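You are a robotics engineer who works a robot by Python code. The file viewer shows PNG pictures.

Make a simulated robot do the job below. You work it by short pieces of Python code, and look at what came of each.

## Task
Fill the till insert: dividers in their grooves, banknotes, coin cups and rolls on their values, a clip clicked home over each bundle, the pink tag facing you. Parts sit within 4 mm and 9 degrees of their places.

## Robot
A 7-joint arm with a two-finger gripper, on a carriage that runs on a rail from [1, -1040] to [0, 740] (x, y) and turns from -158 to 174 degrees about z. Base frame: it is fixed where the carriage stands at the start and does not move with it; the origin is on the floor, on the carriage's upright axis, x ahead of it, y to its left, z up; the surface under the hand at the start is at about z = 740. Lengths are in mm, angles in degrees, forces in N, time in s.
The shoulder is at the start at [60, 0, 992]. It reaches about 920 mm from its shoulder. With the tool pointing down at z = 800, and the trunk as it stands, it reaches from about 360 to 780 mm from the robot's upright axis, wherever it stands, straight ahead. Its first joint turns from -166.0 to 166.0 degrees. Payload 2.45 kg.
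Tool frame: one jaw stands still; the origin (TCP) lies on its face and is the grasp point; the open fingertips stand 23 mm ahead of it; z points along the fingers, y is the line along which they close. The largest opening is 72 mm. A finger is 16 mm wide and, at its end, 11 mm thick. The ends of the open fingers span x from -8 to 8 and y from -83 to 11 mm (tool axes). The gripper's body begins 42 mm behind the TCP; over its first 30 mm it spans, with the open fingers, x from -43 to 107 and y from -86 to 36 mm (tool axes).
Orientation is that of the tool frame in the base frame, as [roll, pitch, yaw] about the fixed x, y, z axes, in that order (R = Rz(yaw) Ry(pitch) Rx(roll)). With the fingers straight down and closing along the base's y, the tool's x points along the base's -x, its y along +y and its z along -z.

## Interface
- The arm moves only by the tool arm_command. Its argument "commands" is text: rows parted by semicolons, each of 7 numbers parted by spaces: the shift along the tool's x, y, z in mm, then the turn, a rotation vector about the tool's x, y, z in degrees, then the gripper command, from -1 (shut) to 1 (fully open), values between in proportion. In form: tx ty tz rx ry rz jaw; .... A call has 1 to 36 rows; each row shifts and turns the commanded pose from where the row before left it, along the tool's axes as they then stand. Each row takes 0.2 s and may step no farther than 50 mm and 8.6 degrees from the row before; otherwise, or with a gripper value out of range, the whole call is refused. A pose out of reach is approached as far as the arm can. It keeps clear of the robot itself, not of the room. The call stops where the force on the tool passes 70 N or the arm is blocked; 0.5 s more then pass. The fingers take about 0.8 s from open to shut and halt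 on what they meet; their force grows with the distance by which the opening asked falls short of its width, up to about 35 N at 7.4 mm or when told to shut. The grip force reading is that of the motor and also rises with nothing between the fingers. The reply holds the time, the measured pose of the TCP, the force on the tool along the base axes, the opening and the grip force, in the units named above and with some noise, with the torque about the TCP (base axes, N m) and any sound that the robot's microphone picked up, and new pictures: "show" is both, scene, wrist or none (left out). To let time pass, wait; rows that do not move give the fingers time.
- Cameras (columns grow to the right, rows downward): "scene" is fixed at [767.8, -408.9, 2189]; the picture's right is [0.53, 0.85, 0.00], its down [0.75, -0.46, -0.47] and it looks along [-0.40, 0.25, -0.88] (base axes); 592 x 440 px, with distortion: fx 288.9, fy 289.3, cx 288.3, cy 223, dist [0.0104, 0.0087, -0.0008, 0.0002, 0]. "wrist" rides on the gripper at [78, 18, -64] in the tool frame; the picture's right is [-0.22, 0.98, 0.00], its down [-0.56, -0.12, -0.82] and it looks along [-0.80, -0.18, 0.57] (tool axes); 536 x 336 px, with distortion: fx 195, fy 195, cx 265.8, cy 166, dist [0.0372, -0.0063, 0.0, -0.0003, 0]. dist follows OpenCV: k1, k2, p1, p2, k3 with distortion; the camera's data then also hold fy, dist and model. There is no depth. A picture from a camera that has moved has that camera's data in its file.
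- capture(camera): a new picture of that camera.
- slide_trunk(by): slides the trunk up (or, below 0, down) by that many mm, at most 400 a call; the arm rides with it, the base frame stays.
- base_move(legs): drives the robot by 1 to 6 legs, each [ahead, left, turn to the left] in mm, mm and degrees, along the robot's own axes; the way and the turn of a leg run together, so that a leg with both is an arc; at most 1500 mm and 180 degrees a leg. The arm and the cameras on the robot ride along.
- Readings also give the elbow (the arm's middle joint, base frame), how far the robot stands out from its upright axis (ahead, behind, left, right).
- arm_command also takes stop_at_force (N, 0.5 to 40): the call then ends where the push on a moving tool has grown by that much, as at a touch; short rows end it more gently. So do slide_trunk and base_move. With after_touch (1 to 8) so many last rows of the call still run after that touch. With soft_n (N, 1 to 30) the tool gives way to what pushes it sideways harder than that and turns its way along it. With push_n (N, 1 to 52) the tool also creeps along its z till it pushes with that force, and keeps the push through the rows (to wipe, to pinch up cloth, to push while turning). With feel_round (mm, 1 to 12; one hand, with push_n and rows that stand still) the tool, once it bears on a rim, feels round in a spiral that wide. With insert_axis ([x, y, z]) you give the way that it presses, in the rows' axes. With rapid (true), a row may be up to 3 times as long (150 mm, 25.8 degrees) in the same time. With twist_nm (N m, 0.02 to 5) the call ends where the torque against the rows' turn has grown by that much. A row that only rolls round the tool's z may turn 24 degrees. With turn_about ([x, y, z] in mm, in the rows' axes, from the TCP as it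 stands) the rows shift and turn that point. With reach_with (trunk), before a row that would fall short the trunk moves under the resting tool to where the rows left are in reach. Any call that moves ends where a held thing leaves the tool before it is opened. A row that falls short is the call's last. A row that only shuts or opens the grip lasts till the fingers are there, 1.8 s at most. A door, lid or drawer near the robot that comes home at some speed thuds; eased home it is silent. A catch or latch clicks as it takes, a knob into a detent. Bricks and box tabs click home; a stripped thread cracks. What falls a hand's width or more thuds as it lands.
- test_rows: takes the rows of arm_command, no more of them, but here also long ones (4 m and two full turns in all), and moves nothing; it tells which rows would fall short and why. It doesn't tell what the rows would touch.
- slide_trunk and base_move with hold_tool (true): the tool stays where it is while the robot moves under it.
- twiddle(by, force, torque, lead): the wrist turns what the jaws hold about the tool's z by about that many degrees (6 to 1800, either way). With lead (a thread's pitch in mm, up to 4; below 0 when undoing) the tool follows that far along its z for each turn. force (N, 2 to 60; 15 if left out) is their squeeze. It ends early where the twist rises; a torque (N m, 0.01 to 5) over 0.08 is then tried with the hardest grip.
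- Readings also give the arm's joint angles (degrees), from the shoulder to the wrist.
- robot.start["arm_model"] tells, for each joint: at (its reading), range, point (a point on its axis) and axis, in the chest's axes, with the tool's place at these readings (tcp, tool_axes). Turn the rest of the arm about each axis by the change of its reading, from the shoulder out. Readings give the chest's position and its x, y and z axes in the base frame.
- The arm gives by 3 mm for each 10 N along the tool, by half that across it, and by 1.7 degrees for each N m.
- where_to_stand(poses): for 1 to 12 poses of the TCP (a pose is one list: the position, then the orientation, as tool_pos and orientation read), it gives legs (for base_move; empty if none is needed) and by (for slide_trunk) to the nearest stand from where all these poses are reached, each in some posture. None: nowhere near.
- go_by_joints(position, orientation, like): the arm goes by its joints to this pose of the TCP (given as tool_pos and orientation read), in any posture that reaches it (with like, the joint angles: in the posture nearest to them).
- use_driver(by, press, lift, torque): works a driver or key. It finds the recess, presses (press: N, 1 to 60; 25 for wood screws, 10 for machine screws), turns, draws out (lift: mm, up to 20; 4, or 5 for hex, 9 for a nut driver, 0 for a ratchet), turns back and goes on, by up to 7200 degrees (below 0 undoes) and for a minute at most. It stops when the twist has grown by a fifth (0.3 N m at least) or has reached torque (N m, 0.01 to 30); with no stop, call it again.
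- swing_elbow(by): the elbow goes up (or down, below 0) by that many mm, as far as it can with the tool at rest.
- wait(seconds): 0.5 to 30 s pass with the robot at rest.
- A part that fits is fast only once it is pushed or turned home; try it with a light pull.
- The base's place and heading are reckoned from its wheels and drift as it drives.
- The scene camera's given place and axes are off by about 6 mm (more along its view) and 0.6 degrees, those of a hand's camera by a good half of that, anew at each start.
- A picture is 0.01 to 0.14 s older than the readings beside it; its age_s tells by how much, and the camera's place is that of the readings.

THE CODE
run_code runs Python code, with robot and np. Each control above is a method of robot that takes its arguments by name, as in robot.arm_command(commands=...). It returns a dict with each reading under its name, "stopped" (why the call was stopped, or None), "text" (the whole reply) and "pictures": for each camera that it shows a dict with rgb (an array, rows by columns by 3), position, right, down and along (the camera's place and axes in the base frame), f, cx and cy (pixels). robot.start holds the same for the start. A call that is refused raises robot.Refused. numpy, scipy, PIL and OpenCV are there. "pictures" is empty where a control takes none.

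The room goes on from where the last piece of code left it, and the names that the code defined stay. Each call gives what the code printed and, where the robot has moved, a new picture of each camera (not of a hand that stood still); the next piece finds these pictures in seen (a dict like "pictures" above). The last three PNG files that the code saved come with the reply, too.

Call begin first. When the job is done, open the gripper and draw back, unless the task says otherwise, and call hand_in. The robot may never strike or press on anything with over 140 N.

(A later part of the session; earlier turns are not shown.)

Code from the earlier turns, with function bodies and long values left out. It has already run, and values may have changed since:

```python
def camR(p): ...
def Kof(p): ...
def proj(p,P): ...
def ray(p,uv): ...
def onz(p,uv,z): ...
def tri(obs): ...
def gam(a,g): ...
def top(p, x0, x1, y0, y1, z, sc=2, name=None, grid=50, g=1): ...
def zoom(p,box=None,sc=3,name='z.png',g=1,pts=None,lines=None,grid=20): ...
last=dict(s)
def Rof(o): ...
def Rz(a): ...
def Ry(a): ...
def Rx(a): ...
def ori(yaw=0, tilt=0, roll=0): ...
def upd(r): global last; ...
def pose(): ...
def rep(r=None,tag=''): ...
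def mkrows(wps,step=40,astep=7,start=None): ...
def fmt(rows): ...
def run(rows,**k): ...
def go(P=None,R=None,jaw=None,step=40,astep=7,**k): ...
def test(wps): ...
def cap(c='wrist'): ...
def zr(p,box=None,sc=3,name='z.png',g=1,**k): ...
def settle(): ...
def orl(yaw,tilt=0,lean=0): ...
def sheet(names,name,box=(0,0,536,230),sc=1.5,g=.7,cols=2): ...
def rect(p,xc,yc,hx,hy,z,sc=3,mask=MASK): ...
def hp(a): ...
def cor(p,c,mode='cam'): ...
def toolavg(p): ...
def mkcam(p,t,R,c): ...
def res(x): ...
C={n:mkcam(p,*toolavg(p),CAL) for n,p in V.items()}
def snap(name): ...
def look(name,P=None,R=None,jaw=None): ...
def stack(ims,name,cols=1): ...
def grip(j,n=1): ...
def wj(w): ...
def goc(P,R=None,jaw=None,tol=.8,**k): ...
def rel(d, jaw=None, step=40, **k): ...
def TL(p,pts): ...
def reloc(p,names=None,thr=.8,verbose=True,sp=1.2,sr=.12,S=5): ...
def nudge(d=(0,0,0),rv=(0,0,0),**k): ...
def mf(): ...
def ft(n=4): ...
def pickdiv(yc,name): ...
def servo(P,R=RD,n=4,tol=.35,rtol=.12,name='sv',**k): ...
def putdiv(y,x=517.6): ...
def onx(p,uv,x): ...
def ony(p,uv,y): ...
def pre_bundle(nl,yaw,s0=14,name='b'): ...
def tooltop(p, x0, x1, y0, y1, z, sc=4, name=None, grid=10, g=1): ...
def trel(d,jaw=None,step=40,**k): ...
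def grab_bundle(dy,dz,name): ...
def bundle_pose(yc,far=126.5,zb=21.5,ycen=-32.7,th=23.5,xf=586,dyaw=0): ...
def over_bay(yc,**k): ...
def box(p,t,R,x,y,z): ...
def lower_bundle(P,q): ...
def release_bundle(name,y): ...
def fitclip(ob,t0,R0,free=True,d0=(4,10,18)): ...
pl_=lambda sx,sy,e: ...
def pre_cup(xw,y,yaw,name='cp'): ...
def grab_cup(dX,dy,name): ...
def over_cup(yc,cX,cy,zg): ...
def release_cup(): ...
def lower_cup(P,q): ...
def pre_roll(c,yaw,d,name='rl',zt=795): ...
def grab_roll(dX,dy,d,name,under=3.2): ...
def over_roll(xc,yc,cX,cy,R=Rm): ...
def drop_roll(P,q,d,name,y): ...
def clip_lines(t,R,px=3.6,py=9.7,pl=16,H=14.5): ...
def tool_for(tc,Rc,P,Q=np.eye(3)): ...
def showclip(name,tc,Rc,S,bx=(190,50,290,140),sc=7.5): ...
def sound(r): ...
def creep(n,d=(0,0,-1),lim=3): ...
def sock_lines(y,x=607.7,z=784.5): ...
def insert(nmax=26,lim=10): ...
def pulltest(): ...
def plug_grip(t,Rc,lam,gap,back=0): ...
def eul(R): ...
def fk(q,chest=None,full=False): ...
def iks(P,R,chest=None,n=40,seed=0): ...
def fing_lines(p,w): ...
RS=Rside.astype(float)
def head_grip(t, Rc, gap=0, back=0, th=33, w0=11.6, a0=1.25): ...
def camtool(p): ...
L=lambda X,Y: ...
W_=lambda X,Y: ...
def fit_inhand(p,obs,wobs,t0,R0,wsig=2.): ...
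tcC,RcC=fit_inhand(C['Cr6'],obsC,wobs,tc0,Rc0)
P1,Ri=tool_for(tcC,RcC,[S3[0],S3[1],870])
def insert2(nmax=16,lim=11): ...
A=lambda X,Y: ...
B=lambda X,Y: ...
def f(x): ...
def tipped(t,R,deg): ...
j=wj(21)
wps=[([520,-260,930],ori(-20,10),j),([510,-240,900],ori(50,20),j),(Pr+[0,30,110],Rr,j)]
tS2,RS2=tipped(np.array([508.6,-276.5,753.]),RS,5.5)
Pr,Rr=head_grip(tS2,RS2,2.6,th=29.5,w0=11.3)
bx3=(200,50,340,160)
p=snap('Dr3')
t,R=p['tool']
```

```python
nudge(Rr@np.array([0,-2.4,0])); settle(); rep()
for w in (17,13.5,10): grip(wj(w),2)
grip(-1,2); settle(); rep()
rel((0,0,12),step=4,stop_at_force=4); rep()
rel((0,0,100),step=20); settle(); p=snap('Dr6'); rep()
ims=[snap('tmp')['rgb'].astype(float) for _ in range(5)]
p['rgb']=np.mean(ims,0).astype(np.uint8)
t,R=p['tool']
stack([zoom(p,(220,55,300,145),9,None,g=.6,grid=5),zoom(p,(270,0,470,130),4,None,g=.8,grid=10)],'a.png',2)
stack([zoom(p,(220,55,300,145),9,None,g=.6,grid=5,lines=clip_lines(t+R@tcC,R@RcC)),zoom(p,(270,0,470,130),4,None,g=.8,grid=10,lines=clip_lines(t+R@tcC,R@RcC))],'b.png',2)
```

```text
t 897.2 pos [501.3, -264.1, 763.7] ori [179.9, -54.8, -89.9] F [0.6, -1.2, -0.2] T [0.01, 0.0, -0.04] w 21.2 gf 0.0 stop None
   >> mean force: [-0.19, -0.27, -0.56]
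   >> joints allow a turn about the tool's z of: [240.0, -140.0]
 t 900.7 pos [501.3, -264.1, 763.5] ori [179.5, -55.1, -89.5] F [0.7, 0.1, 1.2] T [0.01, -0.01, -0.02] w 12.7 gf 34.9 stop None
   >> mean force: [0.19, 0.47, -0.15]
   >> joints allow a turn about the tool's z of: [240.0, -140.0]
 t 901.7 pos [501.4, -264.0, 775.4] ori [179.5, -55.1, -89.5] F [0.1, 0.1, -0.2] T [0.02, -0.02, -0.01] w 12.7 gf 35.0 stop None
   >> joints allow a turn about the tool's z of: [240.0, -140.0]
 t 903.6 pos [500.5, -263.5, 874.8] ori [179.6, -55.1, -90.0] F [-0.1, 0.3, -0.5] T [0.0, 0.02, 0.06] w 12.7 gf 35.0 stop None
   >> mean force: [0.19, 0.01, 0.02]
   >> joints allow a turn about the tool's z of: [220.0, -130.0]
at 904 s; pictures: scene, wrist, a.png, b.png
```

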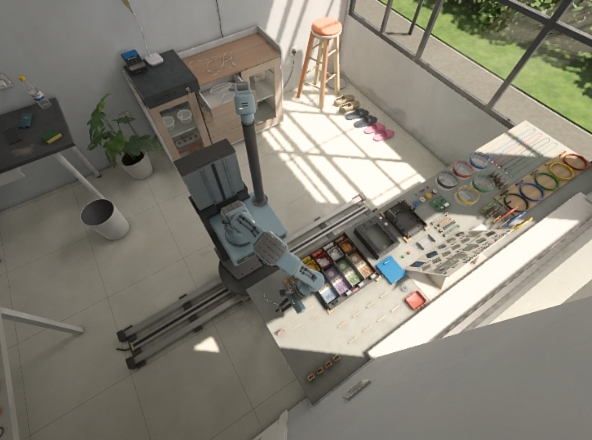

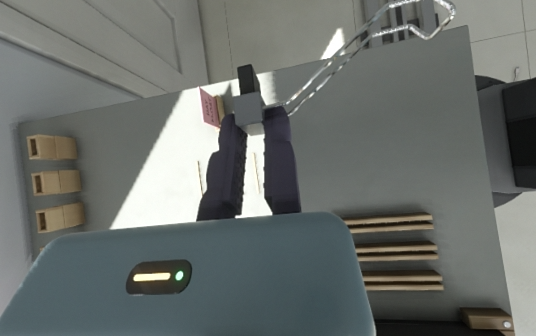

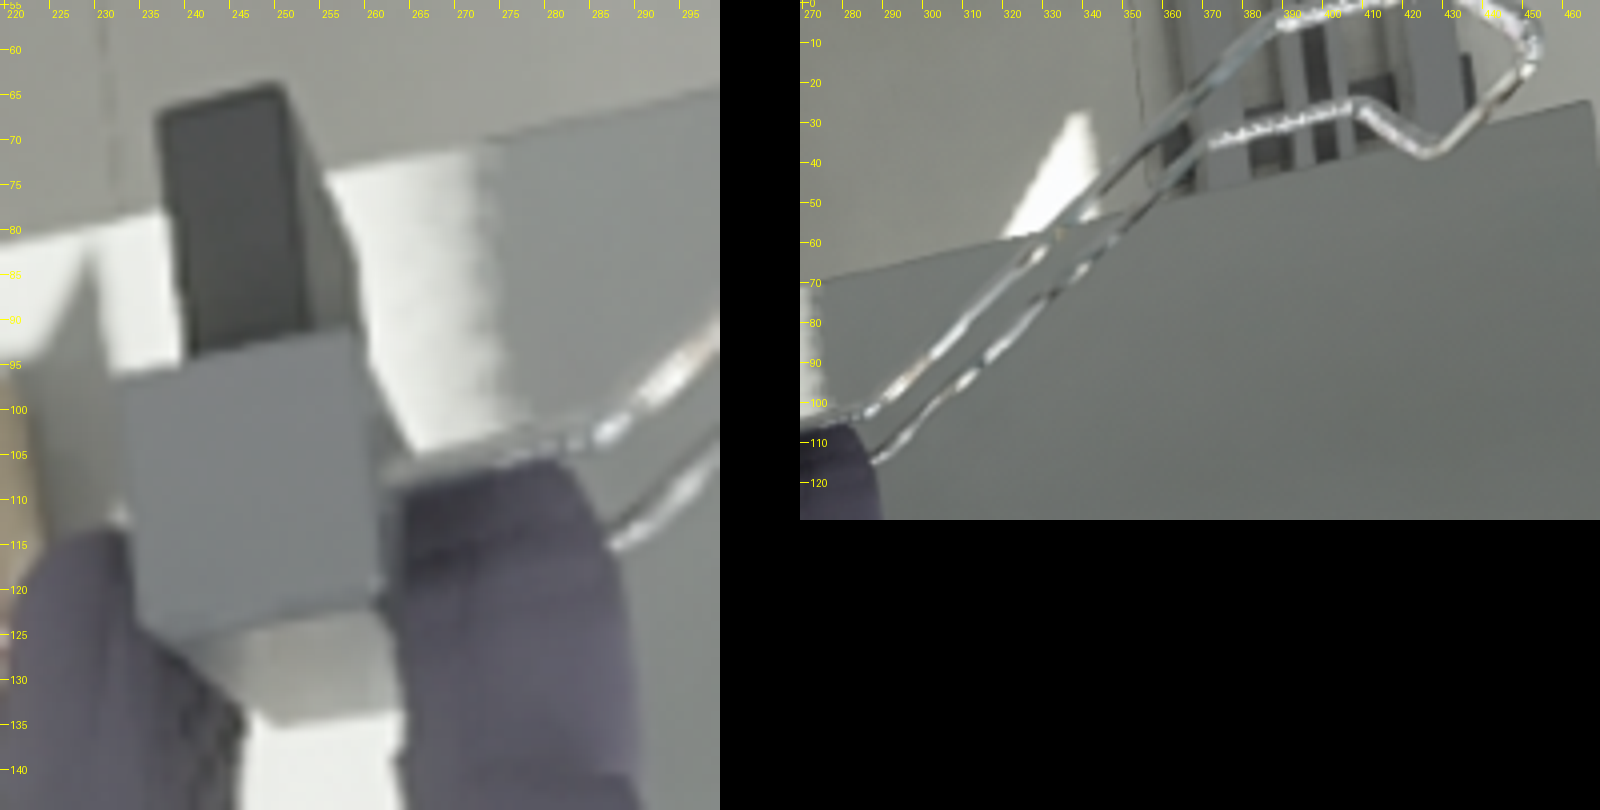

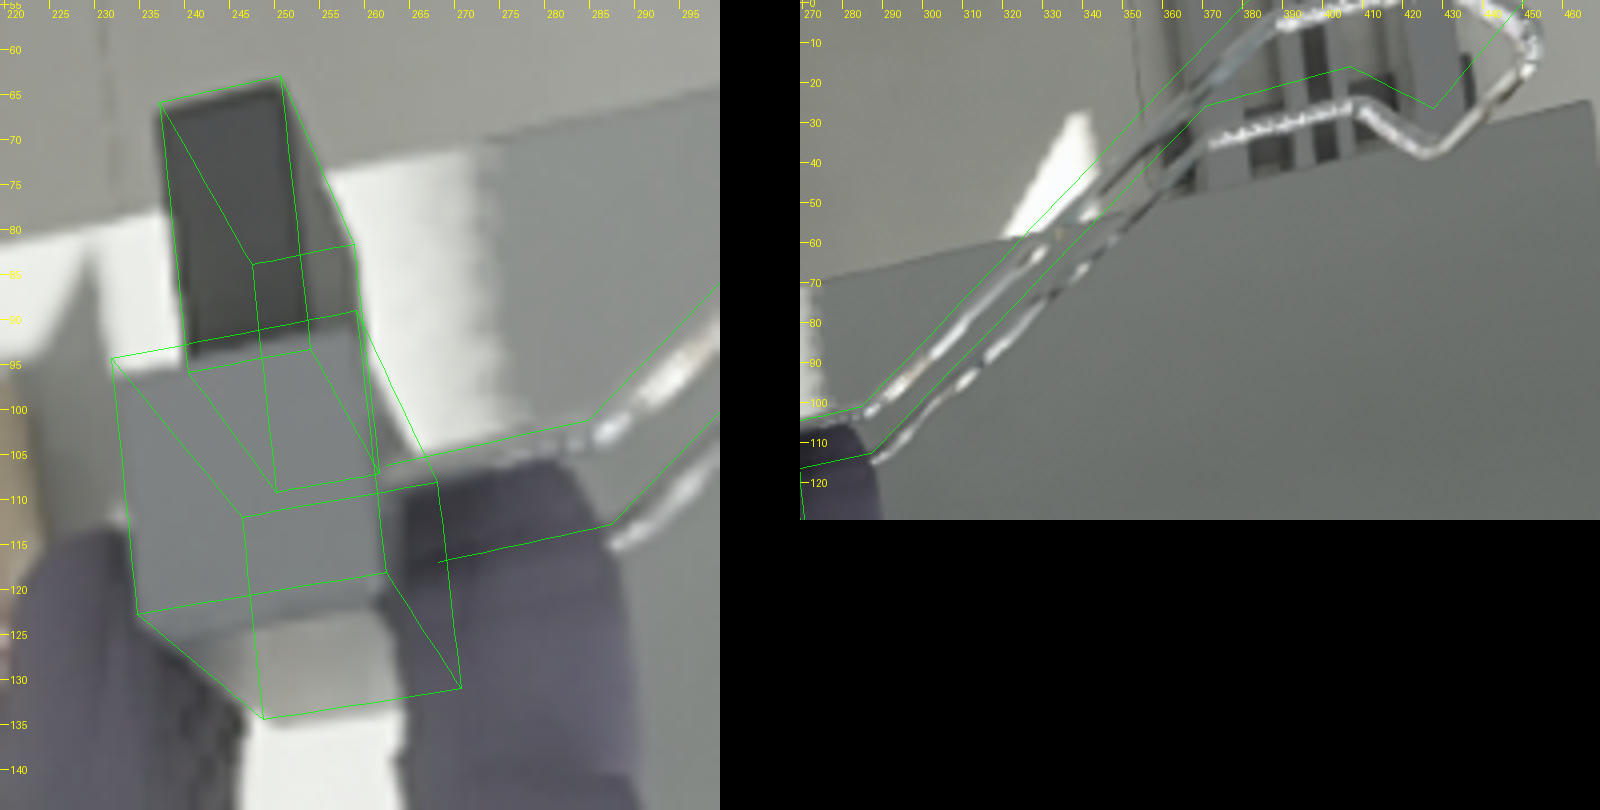

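```python
S4=np.array([607.,-34.5]); P4=np.array([601.5,-43.5,0])
wps=[([520,-220,910],Rr,None),([570,-130,910],ori(90,5),None),(P4+[0,-20,903],Ri,None),(P4+[0,0,880],Ri,None)]
print(test(wps+[(P4+[0,0,812],Ri,None)]))
run(mkrows(wps,25,6)); settle(); rep(); print(last['joint angles'])
go(P4+[0,0,843],Ri,step=8,stop_at_force=3); settle(); rep()
p=showclip('Ds2',tcC,RcC,S4,bx=(205,15,295,105),sc=8.5)
```

```text
every row is in reach
 t 908.5 pos [602.5, -45.4, 880.7] ori [-179.8, 30.4, -89.2] F [0.3, -0.4, 0.4] T [-0.03, 0.0, 0.0] w 12.7 gf 34.7 stop None
   >> mean force: [0.15, -0.06, -0.25]
   >> joints allow a turn about the tool's z of: [340.0, -120.0]
[25.8, 69.9, 68.1, 94.5, -61.8, 50.1, -55.7]
 t 910.9 pos [599.3, -41.7, 842.5] ori [-179.8, 30.4, -89.2] F [-0.4, 0.6, 0.4] T [0.01, 0.0, -0.01] w 12.7 gf 35.0 stop None
   >> mean force: [0.02, -0.32, 0.01]
   >> joints allow a turn about the tool's z of: [330.0, -120.0]
tip [604.9 -36.5 797.4] rot [-0.16 -0.1   0.16]
at 911 s; pictures: scene, wrist, a.png
```

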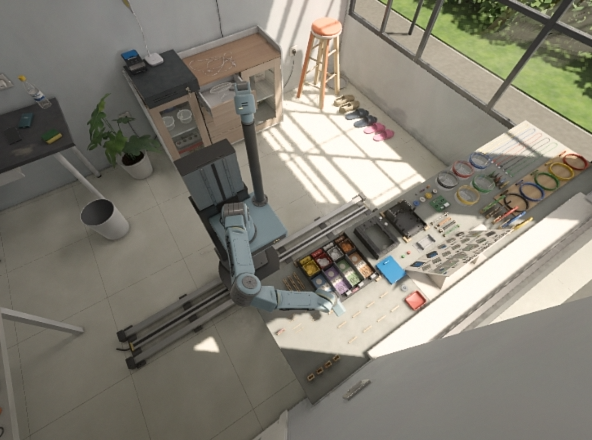

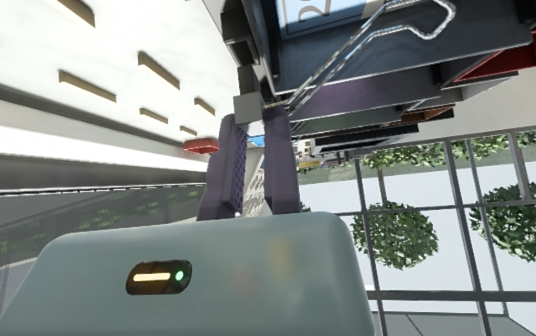

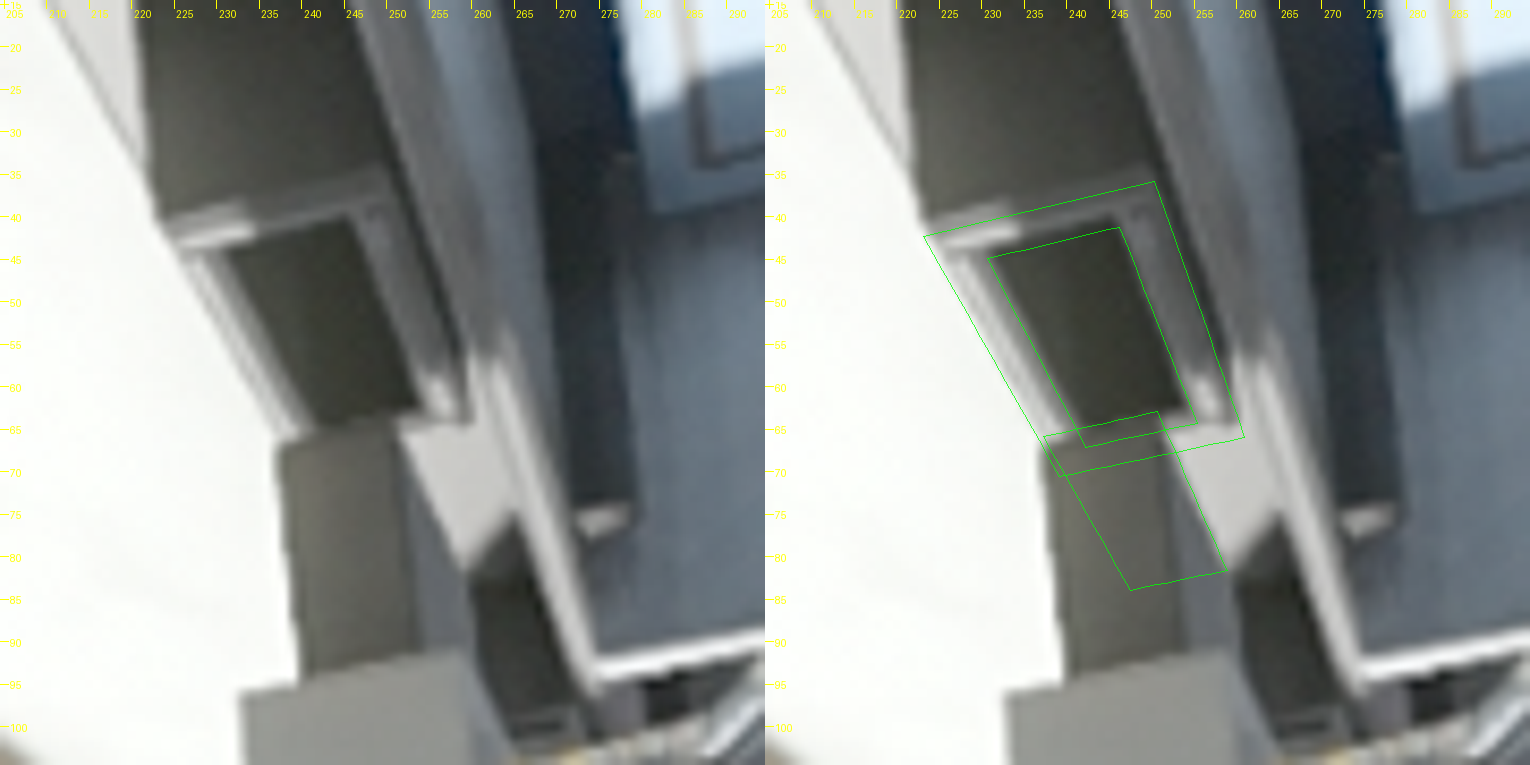

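```python
nudge((2.4,-1.5,-4)); nudge((0,0,-4),stop_at_force=3); settle(); rep()
p=showclip('Ds3',tcC,RcC,S4,bx=(205,35,295,125),sc=8.5)
for k in range(5):
    F=creep(4,(0,0,-1),lim=2.5)
    if np.linalg.norm(F)>2.5:
        if np.linalg.norm(F[:2])>1.3: nudge(np.r_[F[:2]/np.linalg.norm(F[:2])*.8,0]); print('gave way')
        else: break
    if last['tool_pos'][2]<826: break
p=showclip('Ds4',tcC,RcC,S4,bx=(205,45,295,135),sc=8.5)
```

```text
t 912.8 pos [602.2, -42.9, 834.7] ori [-179.6, 30.8, -89.0] F [0.0, 0.2, 0.0] T [0.0, 0.01, -0.03] w 12.7 gf 35.0 stop None
   >> mean force: [0.0, 0.01, -0.23]
   >> joints allow a turn about the tool's z of: [330.0, -120.0]
tip [608.1 -37.2 789.6] rot [ 0.27 -0.27  0.2 ]
[602.9, -43.1, 832.6] [ 0.2  0.4 -0.3] [0.0, 0.02, 0.0] []
[603.1, -41.7, 831.2] [-0.1 -0.3 -0.1] [0.0, -0.01, 0.01] []
[602.7, -42.7, 830.5] [-0.6  0.1  0.2] [0.01, 0.01, 0.0] []
[602.5, -42.7, 830.2] [-0.5  0.4  2. ] [-0.03, -0.03, 0.03] []
[602.6, -42.5, 829.3] [-2.3  1.   4.9] [0.0, 0.05, 0.03] []
gave way
[602.4, -42.3, 829.1] [-2.6 -1.5  5. ] [-0.01, 0.08, -0.02] []
gave way
[601.2, -44.2, 826.8] [-0.3  0.1  1.2] [0.0, 0.06, 0.01] []
[602.3, -42.9, 825.9] [-0.3 -0.2 -0.3] [-0.01, -0.01, 0.01] []
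[602.3, -42.9, 825.9] [-0.3 -0.4 -0.2] [-0.01, -0.02, -0.01] []
[601.7, -43.3, 824.2] [ 0.2  0.1 -0.3] [0.03, -0.01, 0.03] []
tip [606.9 -38.1 779. ] rot [ 0.25 -0.06  0.25]
at 923 s; pictures: scene, wrist, a.png
```

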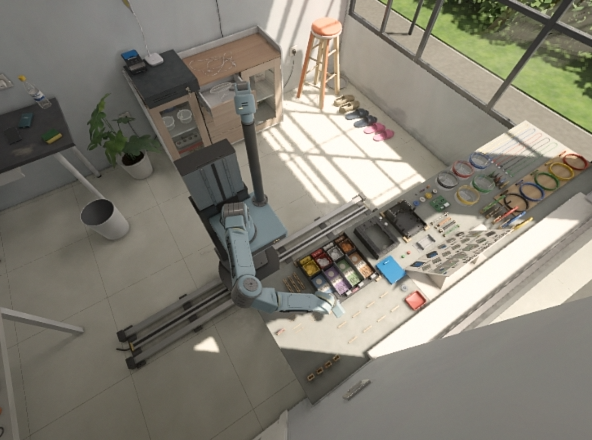

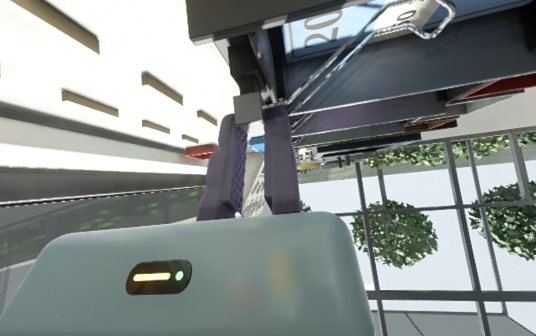

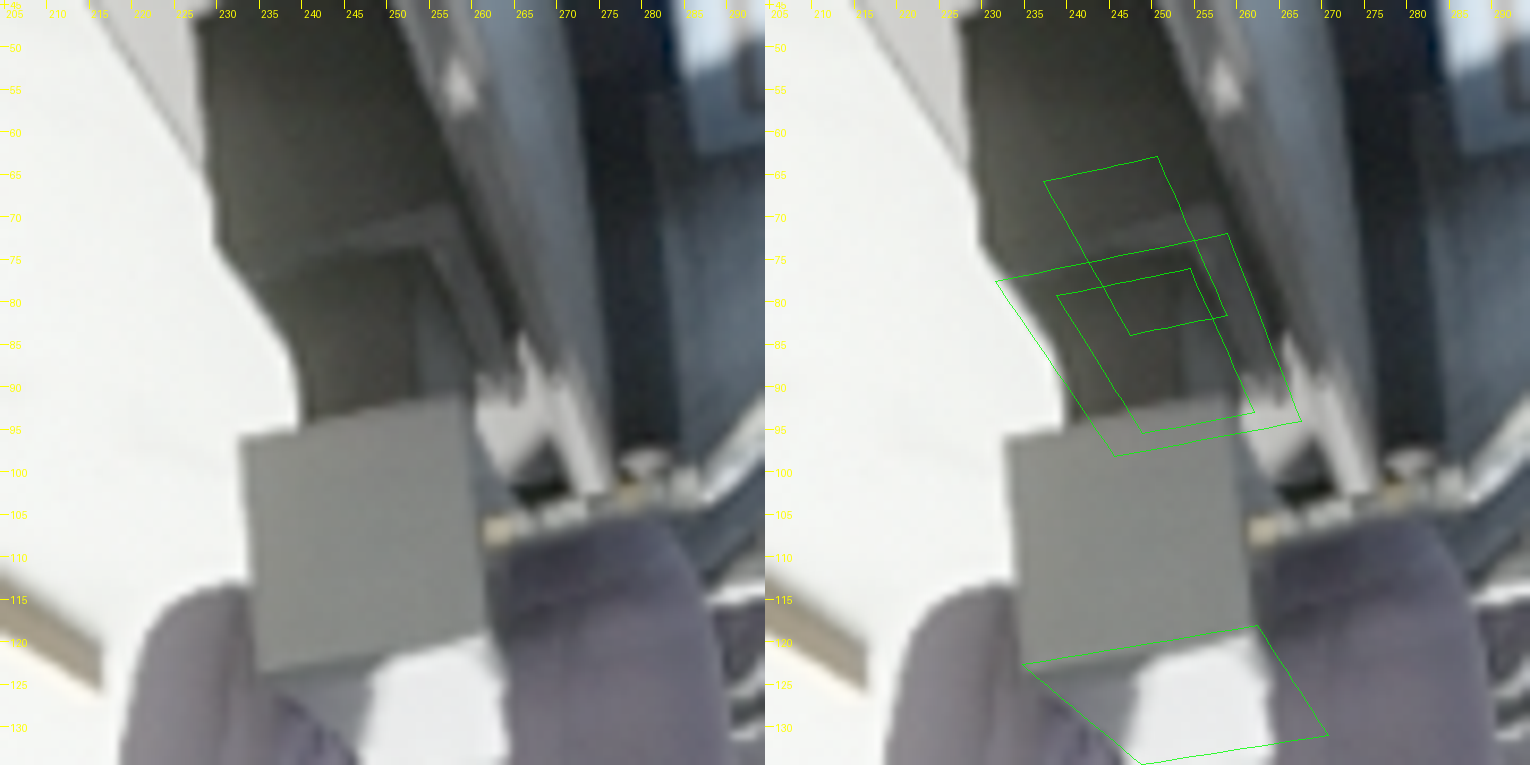

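```python
s_=insert2()
p=showclip('Ds5',tcC,RcC,S4,bx=(205,55,295,145),sc=8.5)
if s_: pulltest(); settle(); rep()
```

```text
[602.0, -42.8, 823.2] [-1.4 -1.8  0.7] [-0.06, 0.06, -0.01] 12.7 []
[601.3, -42.9, 822.4] [ 0.1 -0.6  0. ] [0.0, 0.03, -0.01] 12.7 []
[601.4, -42.4, 820.5] [ 1.  -0.9  0.1] [-0.06, -0.04, 0.01] 12.7 []
[601.4, -41.5, 819.7] [ 1.1 -0.6  0. ] [-0.05, -0.05, 0.0] 12.7 []
[601.2, -42.9, 820.2] [ 0.2 -0.1  0.1] [0.01, 0.02, -0.02] 12.7 []
[601.1, -43.6, 818.0] [ 0.1 -0.1 -0.5] [0.01, -0.01, 0.01] 12.7 []
[601.8, -41.9, 817.2] [-0.3 -1.3  0.3] [-0.05, 0.03, -0.04] 12.7 []
[602.4, -42.3, 818.1] [-0.2 -0.4 -0.2] [-0.03, -0.01, 0.0] 12.7 []
[602.2, -42.5, 817.7] [-0.5 -0.   1.5] [-0.01, 0.0, 0.01] 12.7 ['heard: snap']
tip [607.7 -37.3 771.9] rot [ 0.02 -0.1   0.2 ]
[602.3, -42.5, 817.7] [ 0.   0.2 -1.7] [-0.13, 0.01, -0.03] []
[602.3, -42.5, 817.7] [-0.5 -0.6 -5.8] [-0.15, 0.04, 0.0] []
rise 0.0
 t 933.7 pos [602.2, -42.5, 817.7] ori [-179.8, 30.6, -89.1] F [-1.0, 0.2, -0.1] T [-0.1, 0.02, 0.01] w 12.7 gf 34.6 stop None
   >> mean force: [-1.16, -0.69, -1.35]
   >> joints allow a turn about the tool's z of: [330.0, -120.0]
at 934 s; pictures: scene, wrist, a.png
```

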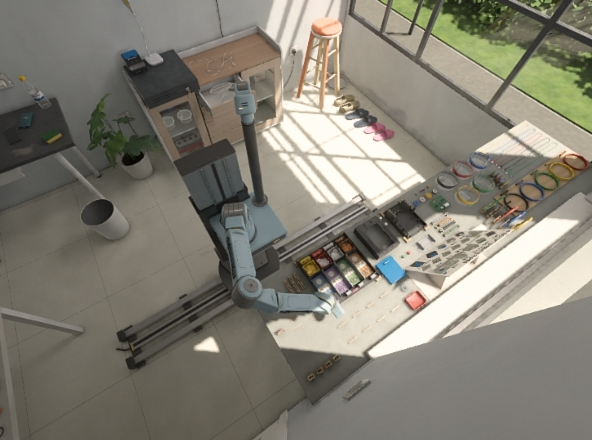

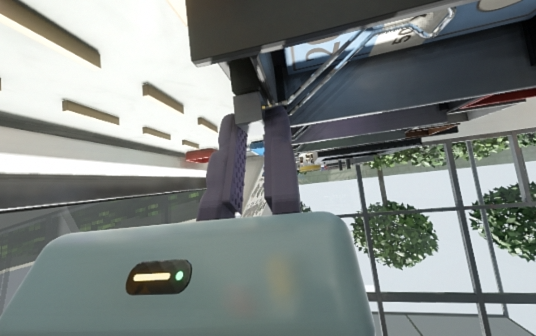

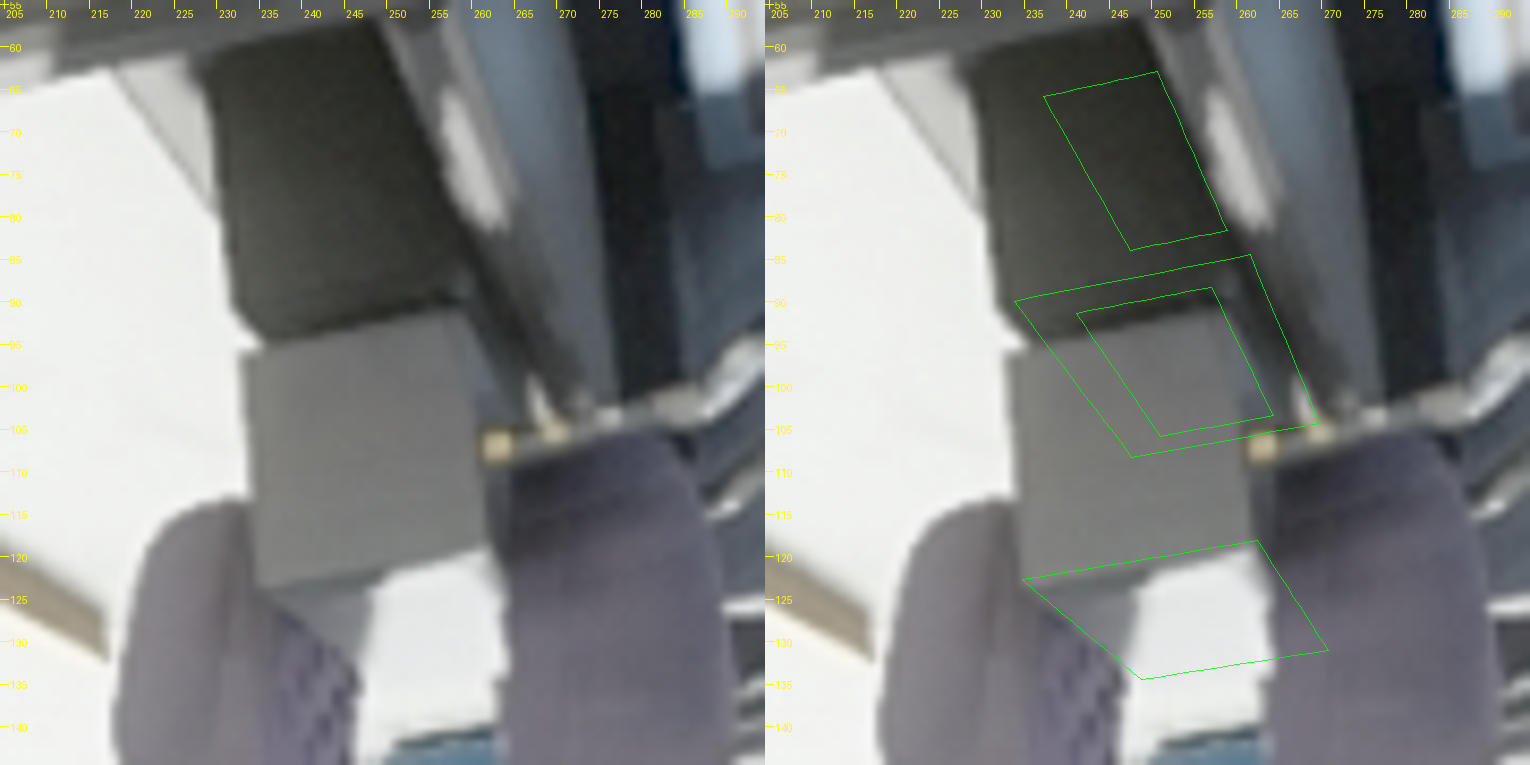

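```python
for w in (10,15,20): grip(wj(w),2)
settle(); rep()
trel((0,2.2,0),stop_at_force=3); rep()
trel((0,0,-25),step=4,stop_at_force=3); rep()
rel((0,0,80),step=20)
print(test([([620,-290,880],ori(90,30),None)]))
p=look('T1',[630,-280,860],ori(90,30))
zoom(p,None,2.5,'a.png',g=.9);
```

```text
t 936.6 pos [601.4, -41.9, 815.0] ori [-179.9, 30.6, -89.2] F [-0.5, -0.2, 0.1] T [0.0, 0.03, 0.01] w 20.0 gf 0.1 stop None
   >> mean force: [-0.45, 0.43, 0.15]
   >> joints allow a turn about the tool's z of: [330.0, -120.0]
 t 937.1 pos [600.6, -43.0, 816.5] ori [-179.9, 30.6, -89.2] F [0.1, 0.5, -0.5] T [0.02, -0.01, -0.03] w 20.0 gf 0.0 stop None
   >> joints allow a turn about the tool's z of: [330.0, -120.0]
 t 938.8 pos [599.6, -55.8, 837.7] ori [-179.9, 30.6, -89.2] F [-0.2, 0.0, -0.6] T [0.01, -0.03, -0.01] w 20.0 gf 0.1 stop None
   >> joints allow a turn about the tool's z of: [340.0, -120.0]
every row is in reach
T1 t 942.9 pos [630.2, -280.4, 859.8] ori [-179.8, -29.9, -90.0] F [-0.5, 0.7, -0.1] T [-0.02, 0.0, 0.0] w 20.0 gf 0.1 stop None
   >> mean force: [0.14, -0.03, 0.26]
   >> joints allow a turn about the tool's z of: [230.0, -110.0]
at 943 s; pictures: scene, wrist, a.png
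```

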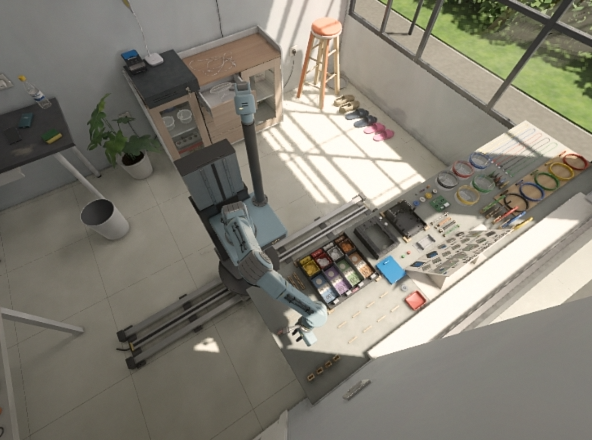

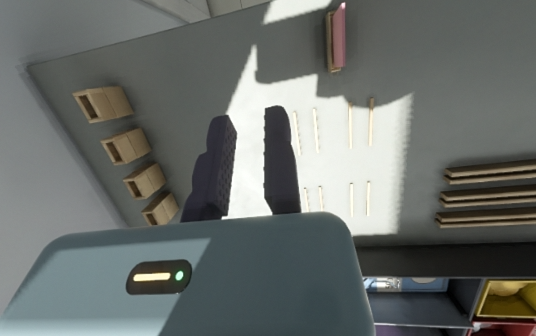

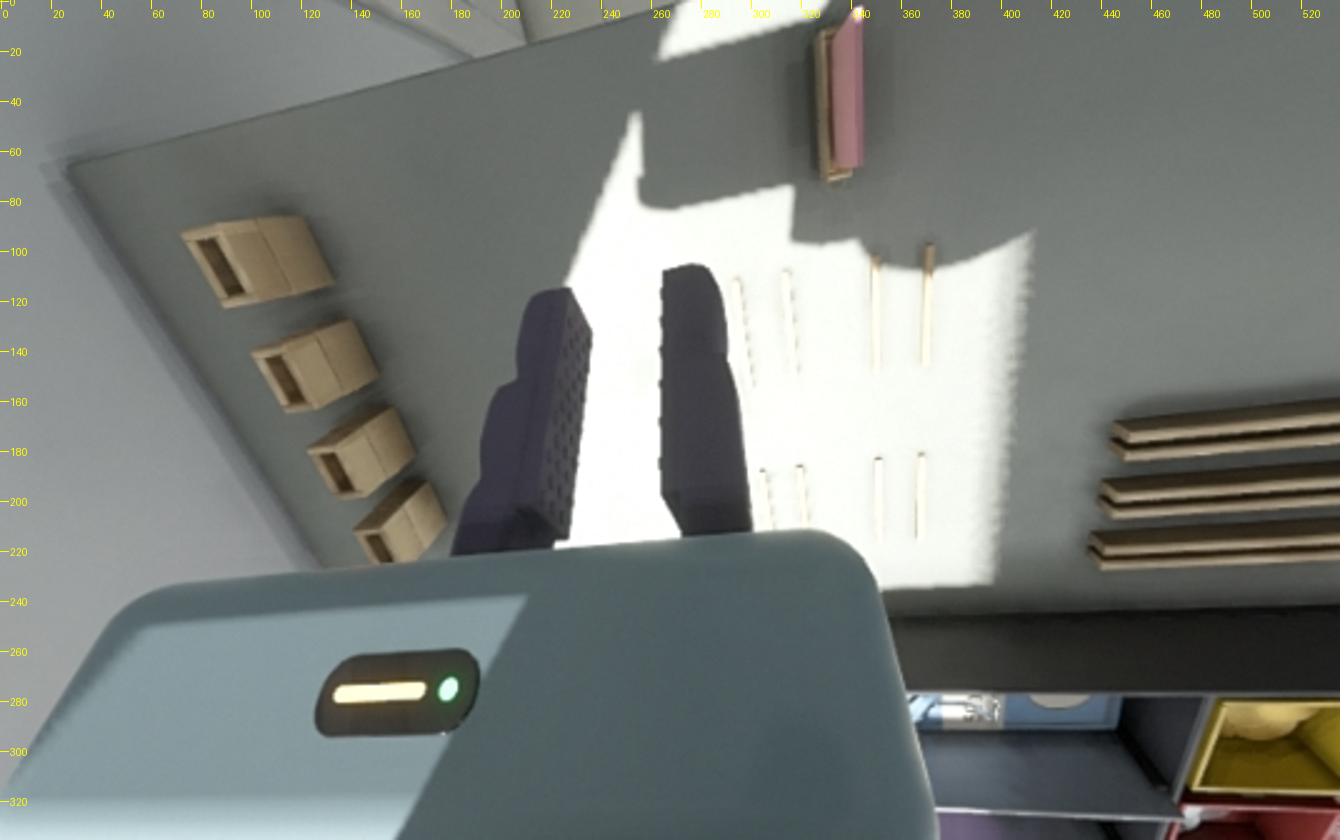

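```python
stack([zoom(C['D7'],(360,60,490,210),5.5,None,g=1,grid=10),zoom(C['Cr5'],(50,0,180,150),5.5,None,g=1,grid=10)],'a.png',2)
stack([zoom(C['D9'],(340,30,470,180),5.5,None,g=1,grid=10),zoom(C['Dr1'],(80,0,210,150),5.5,None,g=1,grid=10)],'b.png',2)
```

```text
at 943 s; pictures: a.png, b.png
```

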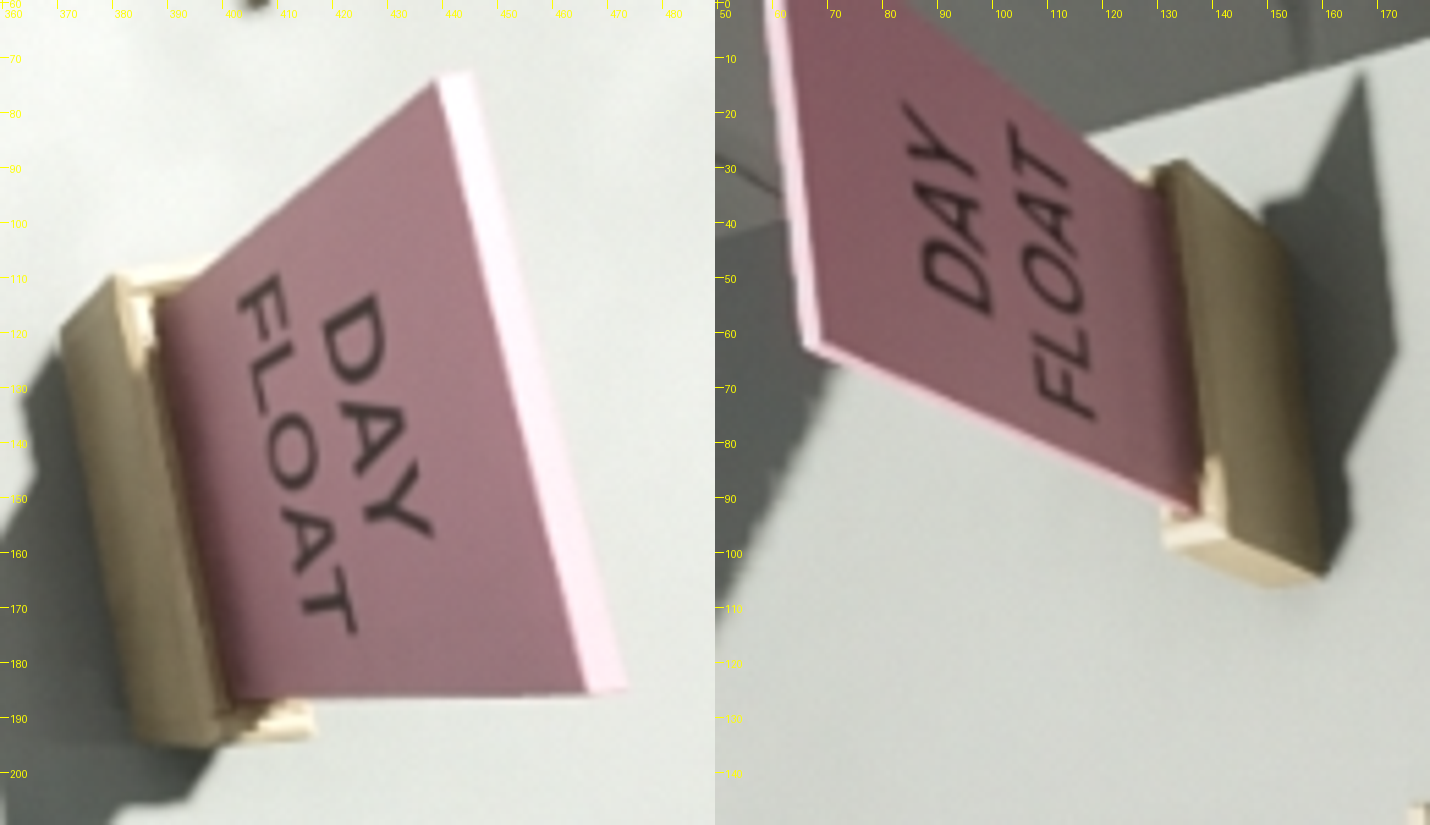

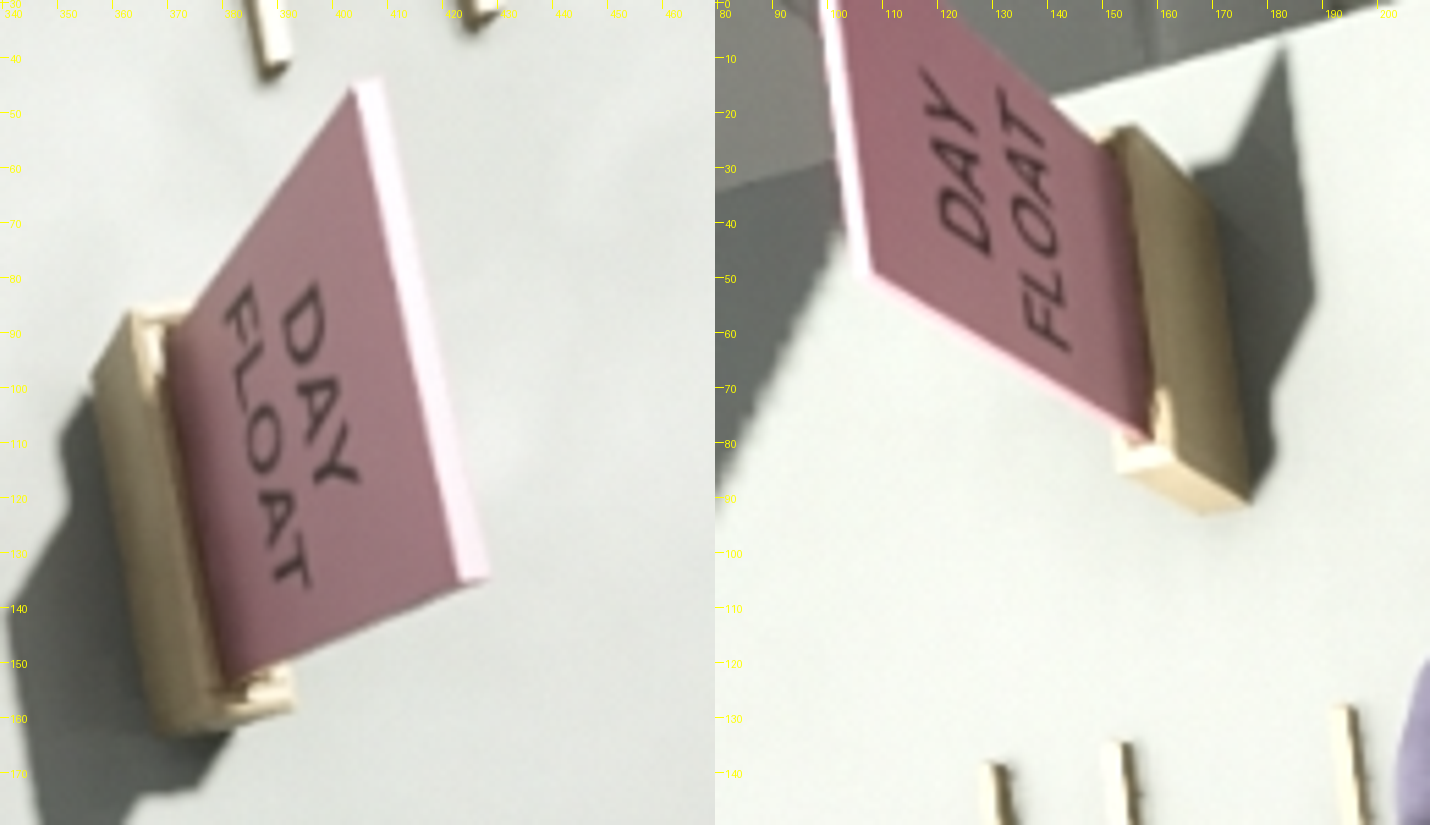

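```python
a=lambda X,Y:(C['D7'],(360+X/5.5-.5,60+Y/5.5-.5)); b=lambda X,Y:(C['Cr5'],(50+(X-715)/5.5-.5,Y/5.5-.5))
c=lambda X,Y:(C['D9'],(340+X/5.5-.5,30+Y/5.5-.5)); d=lambda X,Y:(C['Dr1'],(80+(X-715)/5.5-.5,Y/5.5-.5))
e=lambda X,Y:(C['T1'],(X/2.5-.5,Y/2.5-.5))
print('top +y front',tri([a(436,76),b(822,340),c(355,85),d(872,272),e(863,166)]))
print('top +y back',tri([a(473,69),b(803,348),c(382,78),d(853,277)]))
print('top -y front',tri([a(590,695),c(461,582),e(862,6)]))
print('top -y back',tri([a(628,692),c(489,577)]))
print('stand top +y front',tri([a(113,274),b(1228,538),c(130,311),d(1172,459)]))
print('stand top -y front',tri([a(217,742),b(1182,159),c(211,721),d(1133,125)]))
print('stand bottom +y front',tri([a(60,327),b(1326,577),c(90,373),d(1250,503)]))
print('card +y at stand',tri([a(160,302),b(1200,515),c(165,332),d(1150,441)]))
print('stand top +y back',tri([b(1163,548),d(1116,470)]), onz(*a(316,737),752),onz(*a(217,742),752))
```

```text
top +y front (array([ 574.67468377, -308.54890823,  789.53781579]), [[1.6, 2.7], [-1.5, -1.9], [1.0, -2.9], [2.6, 2.1], [0.3, 0.2]])
top +y back (array([ 576.41267714, -308.36393725,  789.61179737]), [[1.4, 2.0], [-1.5, -2.3], [1.4, -3.5], [3.1, 2.2]])
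top -y front (array([ 574.75096042, -344.33509477,  789.06550326]), [[-0.0, 3.0], [0.5, -1.2], [-0.0, 1.1]])
top -y back (array([ 578.48588282, -343.83410146,  785.66670004]), [[-1.8, 0.7], [1.3, -0.7]])
stand top +y front (array([ 570.45829974, -304.94966202,  755.01474844]), [[1.2, 1.2], [-0.9, -1.9], [0.7, -2.1], [2.2, 1.5]])
stand top -y front (array([ 570.92485632, -347.62866458,  754.87806661]), [[0.2, 2.2], [-1.1, -1.5], [0.3, -1.7], [1.3, 1.7]])
stand bottom +y front (array([ 569.96128748, -304.90759635,  740.87143041]), [[0.3, 1.3], [-1.1, -1.3], [0.4, -1.5], [1.5, 1.2]])
card +y at stand (array([ 573.51936842, -308.02476508,  754.92310451]), [[0.6, 0.9], [-0.7, -1.7], [1.2, -1.9], [1.9, 1.3]])
stand top +y back (array([ 580.07413571, -305.75888804,  753.99259805]), [[-1.4, -1.6], [1.2, 1.5]]) [ 579.73332898 -347.12742471  752.        ] [ 572.20810491 -346.83548427  752.        ]
at 943 s; pictures: none, as the robot has not moved
```

```python
RT=ori(90,0)
go([610,-100,900],RT,step=30)
p=look('P1',[612,81,870],RT)
p2=look('P2',[612,81,848],RT)
p3=look('P3',[612,55,850],ori(90,30))
def slot_lines(x,y,z=784.5,a=4,b=21,c=1.5,d=18.5): return [box(None,np.array([x,y,z]),np.eye(3),(-a,a),(-b,b),(0,0))[0],box(None,np.array([x,y,z]),np.eye(3),(-c,c),(-d,d),(0,0))[0]]
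ims=[]
for q in (p,p2,p3):
    uv=proj(q,np.array([612.2,81,784.5])); bb=(int(uv[0])-28,int(uv[1])-42,int(uv[0])+28,int(uv[1])+42); print(bb)
    ims.append(zoom(q,bb,9,None,g=.9,grid=5))
stack(ims,'a.png',3)
```

```text
P1 t 946.6 pos [610.7, 79.4, 870.8] ori [179.8, 0.0, -90.1] F [0.3, 0.7, 0.1] T [0.01, 0.04, -0.03] w 20.0 gf 0.0 stop None
   >> mean force: [-0.1, 0.07, -0.04]
   >> joints allow a turn about the tool's z of: [330.0, -120.0]
P2 t 947.7 pos [612.2, 80.0, 849.2] ori [179.8, 0.0, -90.1] F [0.8, 1.3, 0.0] T [-0.01, -0.01, -0.04] w 20.0 gf 0.0 stop None
   >> mean force: [-0.33, 0.26, 0.11]
   >> joints allow a turn about the tool's z of: [330.0, -120.0]
P3 t 949.6 pos [614.6, 57.5, 848.2] ori [-179.4, -29.8, -90.2] F [0.0, 0.2, 0.6] T [0.02, 0.0, -0.01] w 20.0 gf 0.1 stop None
   >> mean force: [-0.12, -0.19, 0.22]
   >> joints allow a turn about the tool's z of: [240.0, -100.0]
(236, 22, 292, 106)
(238, 36, 294, 120)
(255, 106, 311, 190)
at 950 s; pictures: scene, wrist, a.png
```

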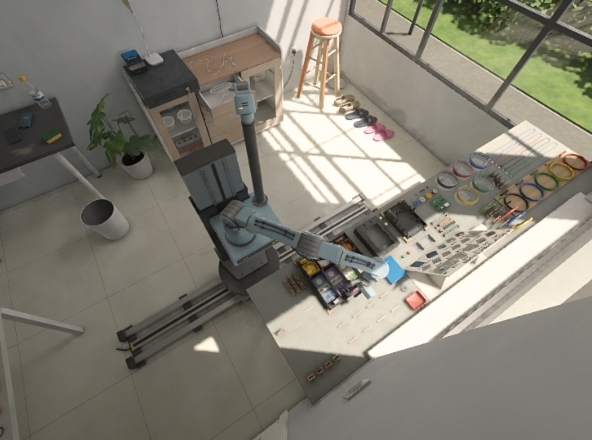

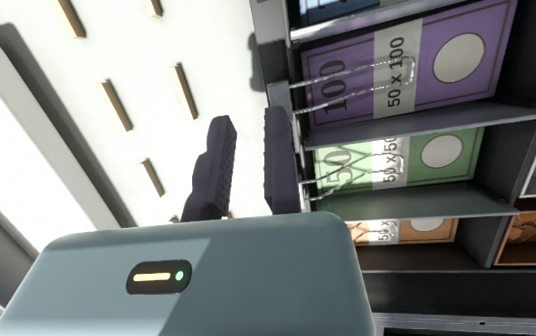

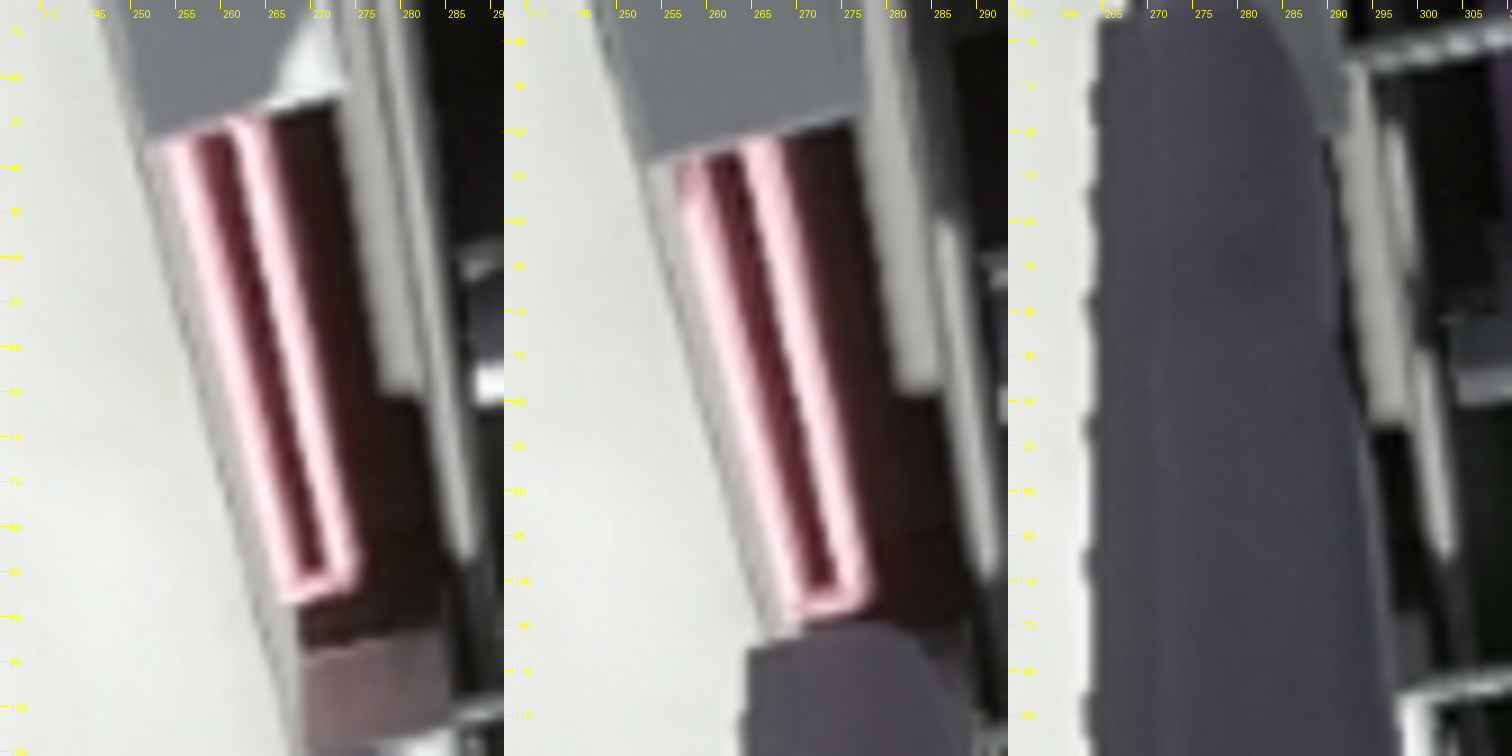

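```python
f1=(C['P1'],(236+313/9-.5,22+573/9-.5)); f2=(C['P2'],(238+316/9-.5,36+590/9-.5)); f3=(C['Cs1'],(130+507/4-.5,197/4-.5))
print(tri([f1,f2,f3]))
for z in (783,784.5):
    print(z,[np.round(onz(*o,z),1).tolist() for o in (f1,f2,f3,(C['Cs1'],(130+456/4-.5,55/4-.5)),(C['P1'],(236+212/9-.5,22+132/9-.5)),(C['P2'],(238+222/9-.5,36+150/9-.5)))])
p4=look('P4',[625,85,880],ori(90,12))
p5=look('P5',[610,63,880],ori(0,10))
ims=[]
for q in (C['Cs1'],C['P2'],p4,p5):
    uv=proj(q,np.array([612.2,81,784.5])); bb=(int(uv[0])-40,int(uv[1])-40,int(uv[0])+40,int(uv[1])+40); print(bb)
    ims.append(zoom(q,bb,6,None,g=.9,grid=5,lines=slot_lines(612.2,81,783.5)))
stack(ims,'a.png',2)
```

```text
(array([611.50708512, 101.59547483, 781.41127185]), [[0.1, 0.8], [0.5, -1.1], [-0.5, 0.3]])
783 [[611.3, 99.8, 783.0], [611.9, 101.3, 783.0], [610.7, 99.2, 783.0], [611.0, 62.1, 783.0], [611.4, 62.1, 783.0], [611.3, 64.5, 783.0]]
784.5 [[611.1, 98.9, 784.5], [611.7, 100.2, 784.5], [610.3, 97.1, 784.5], [610.7, 60.5, 784.5], [611.2, 61.5, 784.5], [611.1, 63.8, 784.5]]
P4 t 951.1 pos [625.7, 84.6, 879.9] ori [-179.8, -12.1, -89.9] F [0.0, 1.0, 0.5] T [-0.03, 0.04, 0.01] w 20.0 gf 0.1 stop None
   >> mean force: [-0.15, -0.06, 0.22]
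   >> joints allow a turn about the tool's z of: [240.0, -110.0]
P5 t 954.5 pos [610.1, 63.0, 880.8] ori [-179.8, -10.2, 180.0] F [0.4, -0.6, 0.0] T [-0.02, 0.02, -0.01] w 20.0 gf 0.0 stop None
   >> mean force: [0.11, -0.22, 0.11]
   >> joints allow a turn about the tool's z of: [250.0, -200.0]
(209, -5, 289, 75)
(226, 38, 306, 118)
(245, 32, 325, 112)
(252, 35, 332, 115)
at 955 s; pictures: scene, wrist, a.png
```

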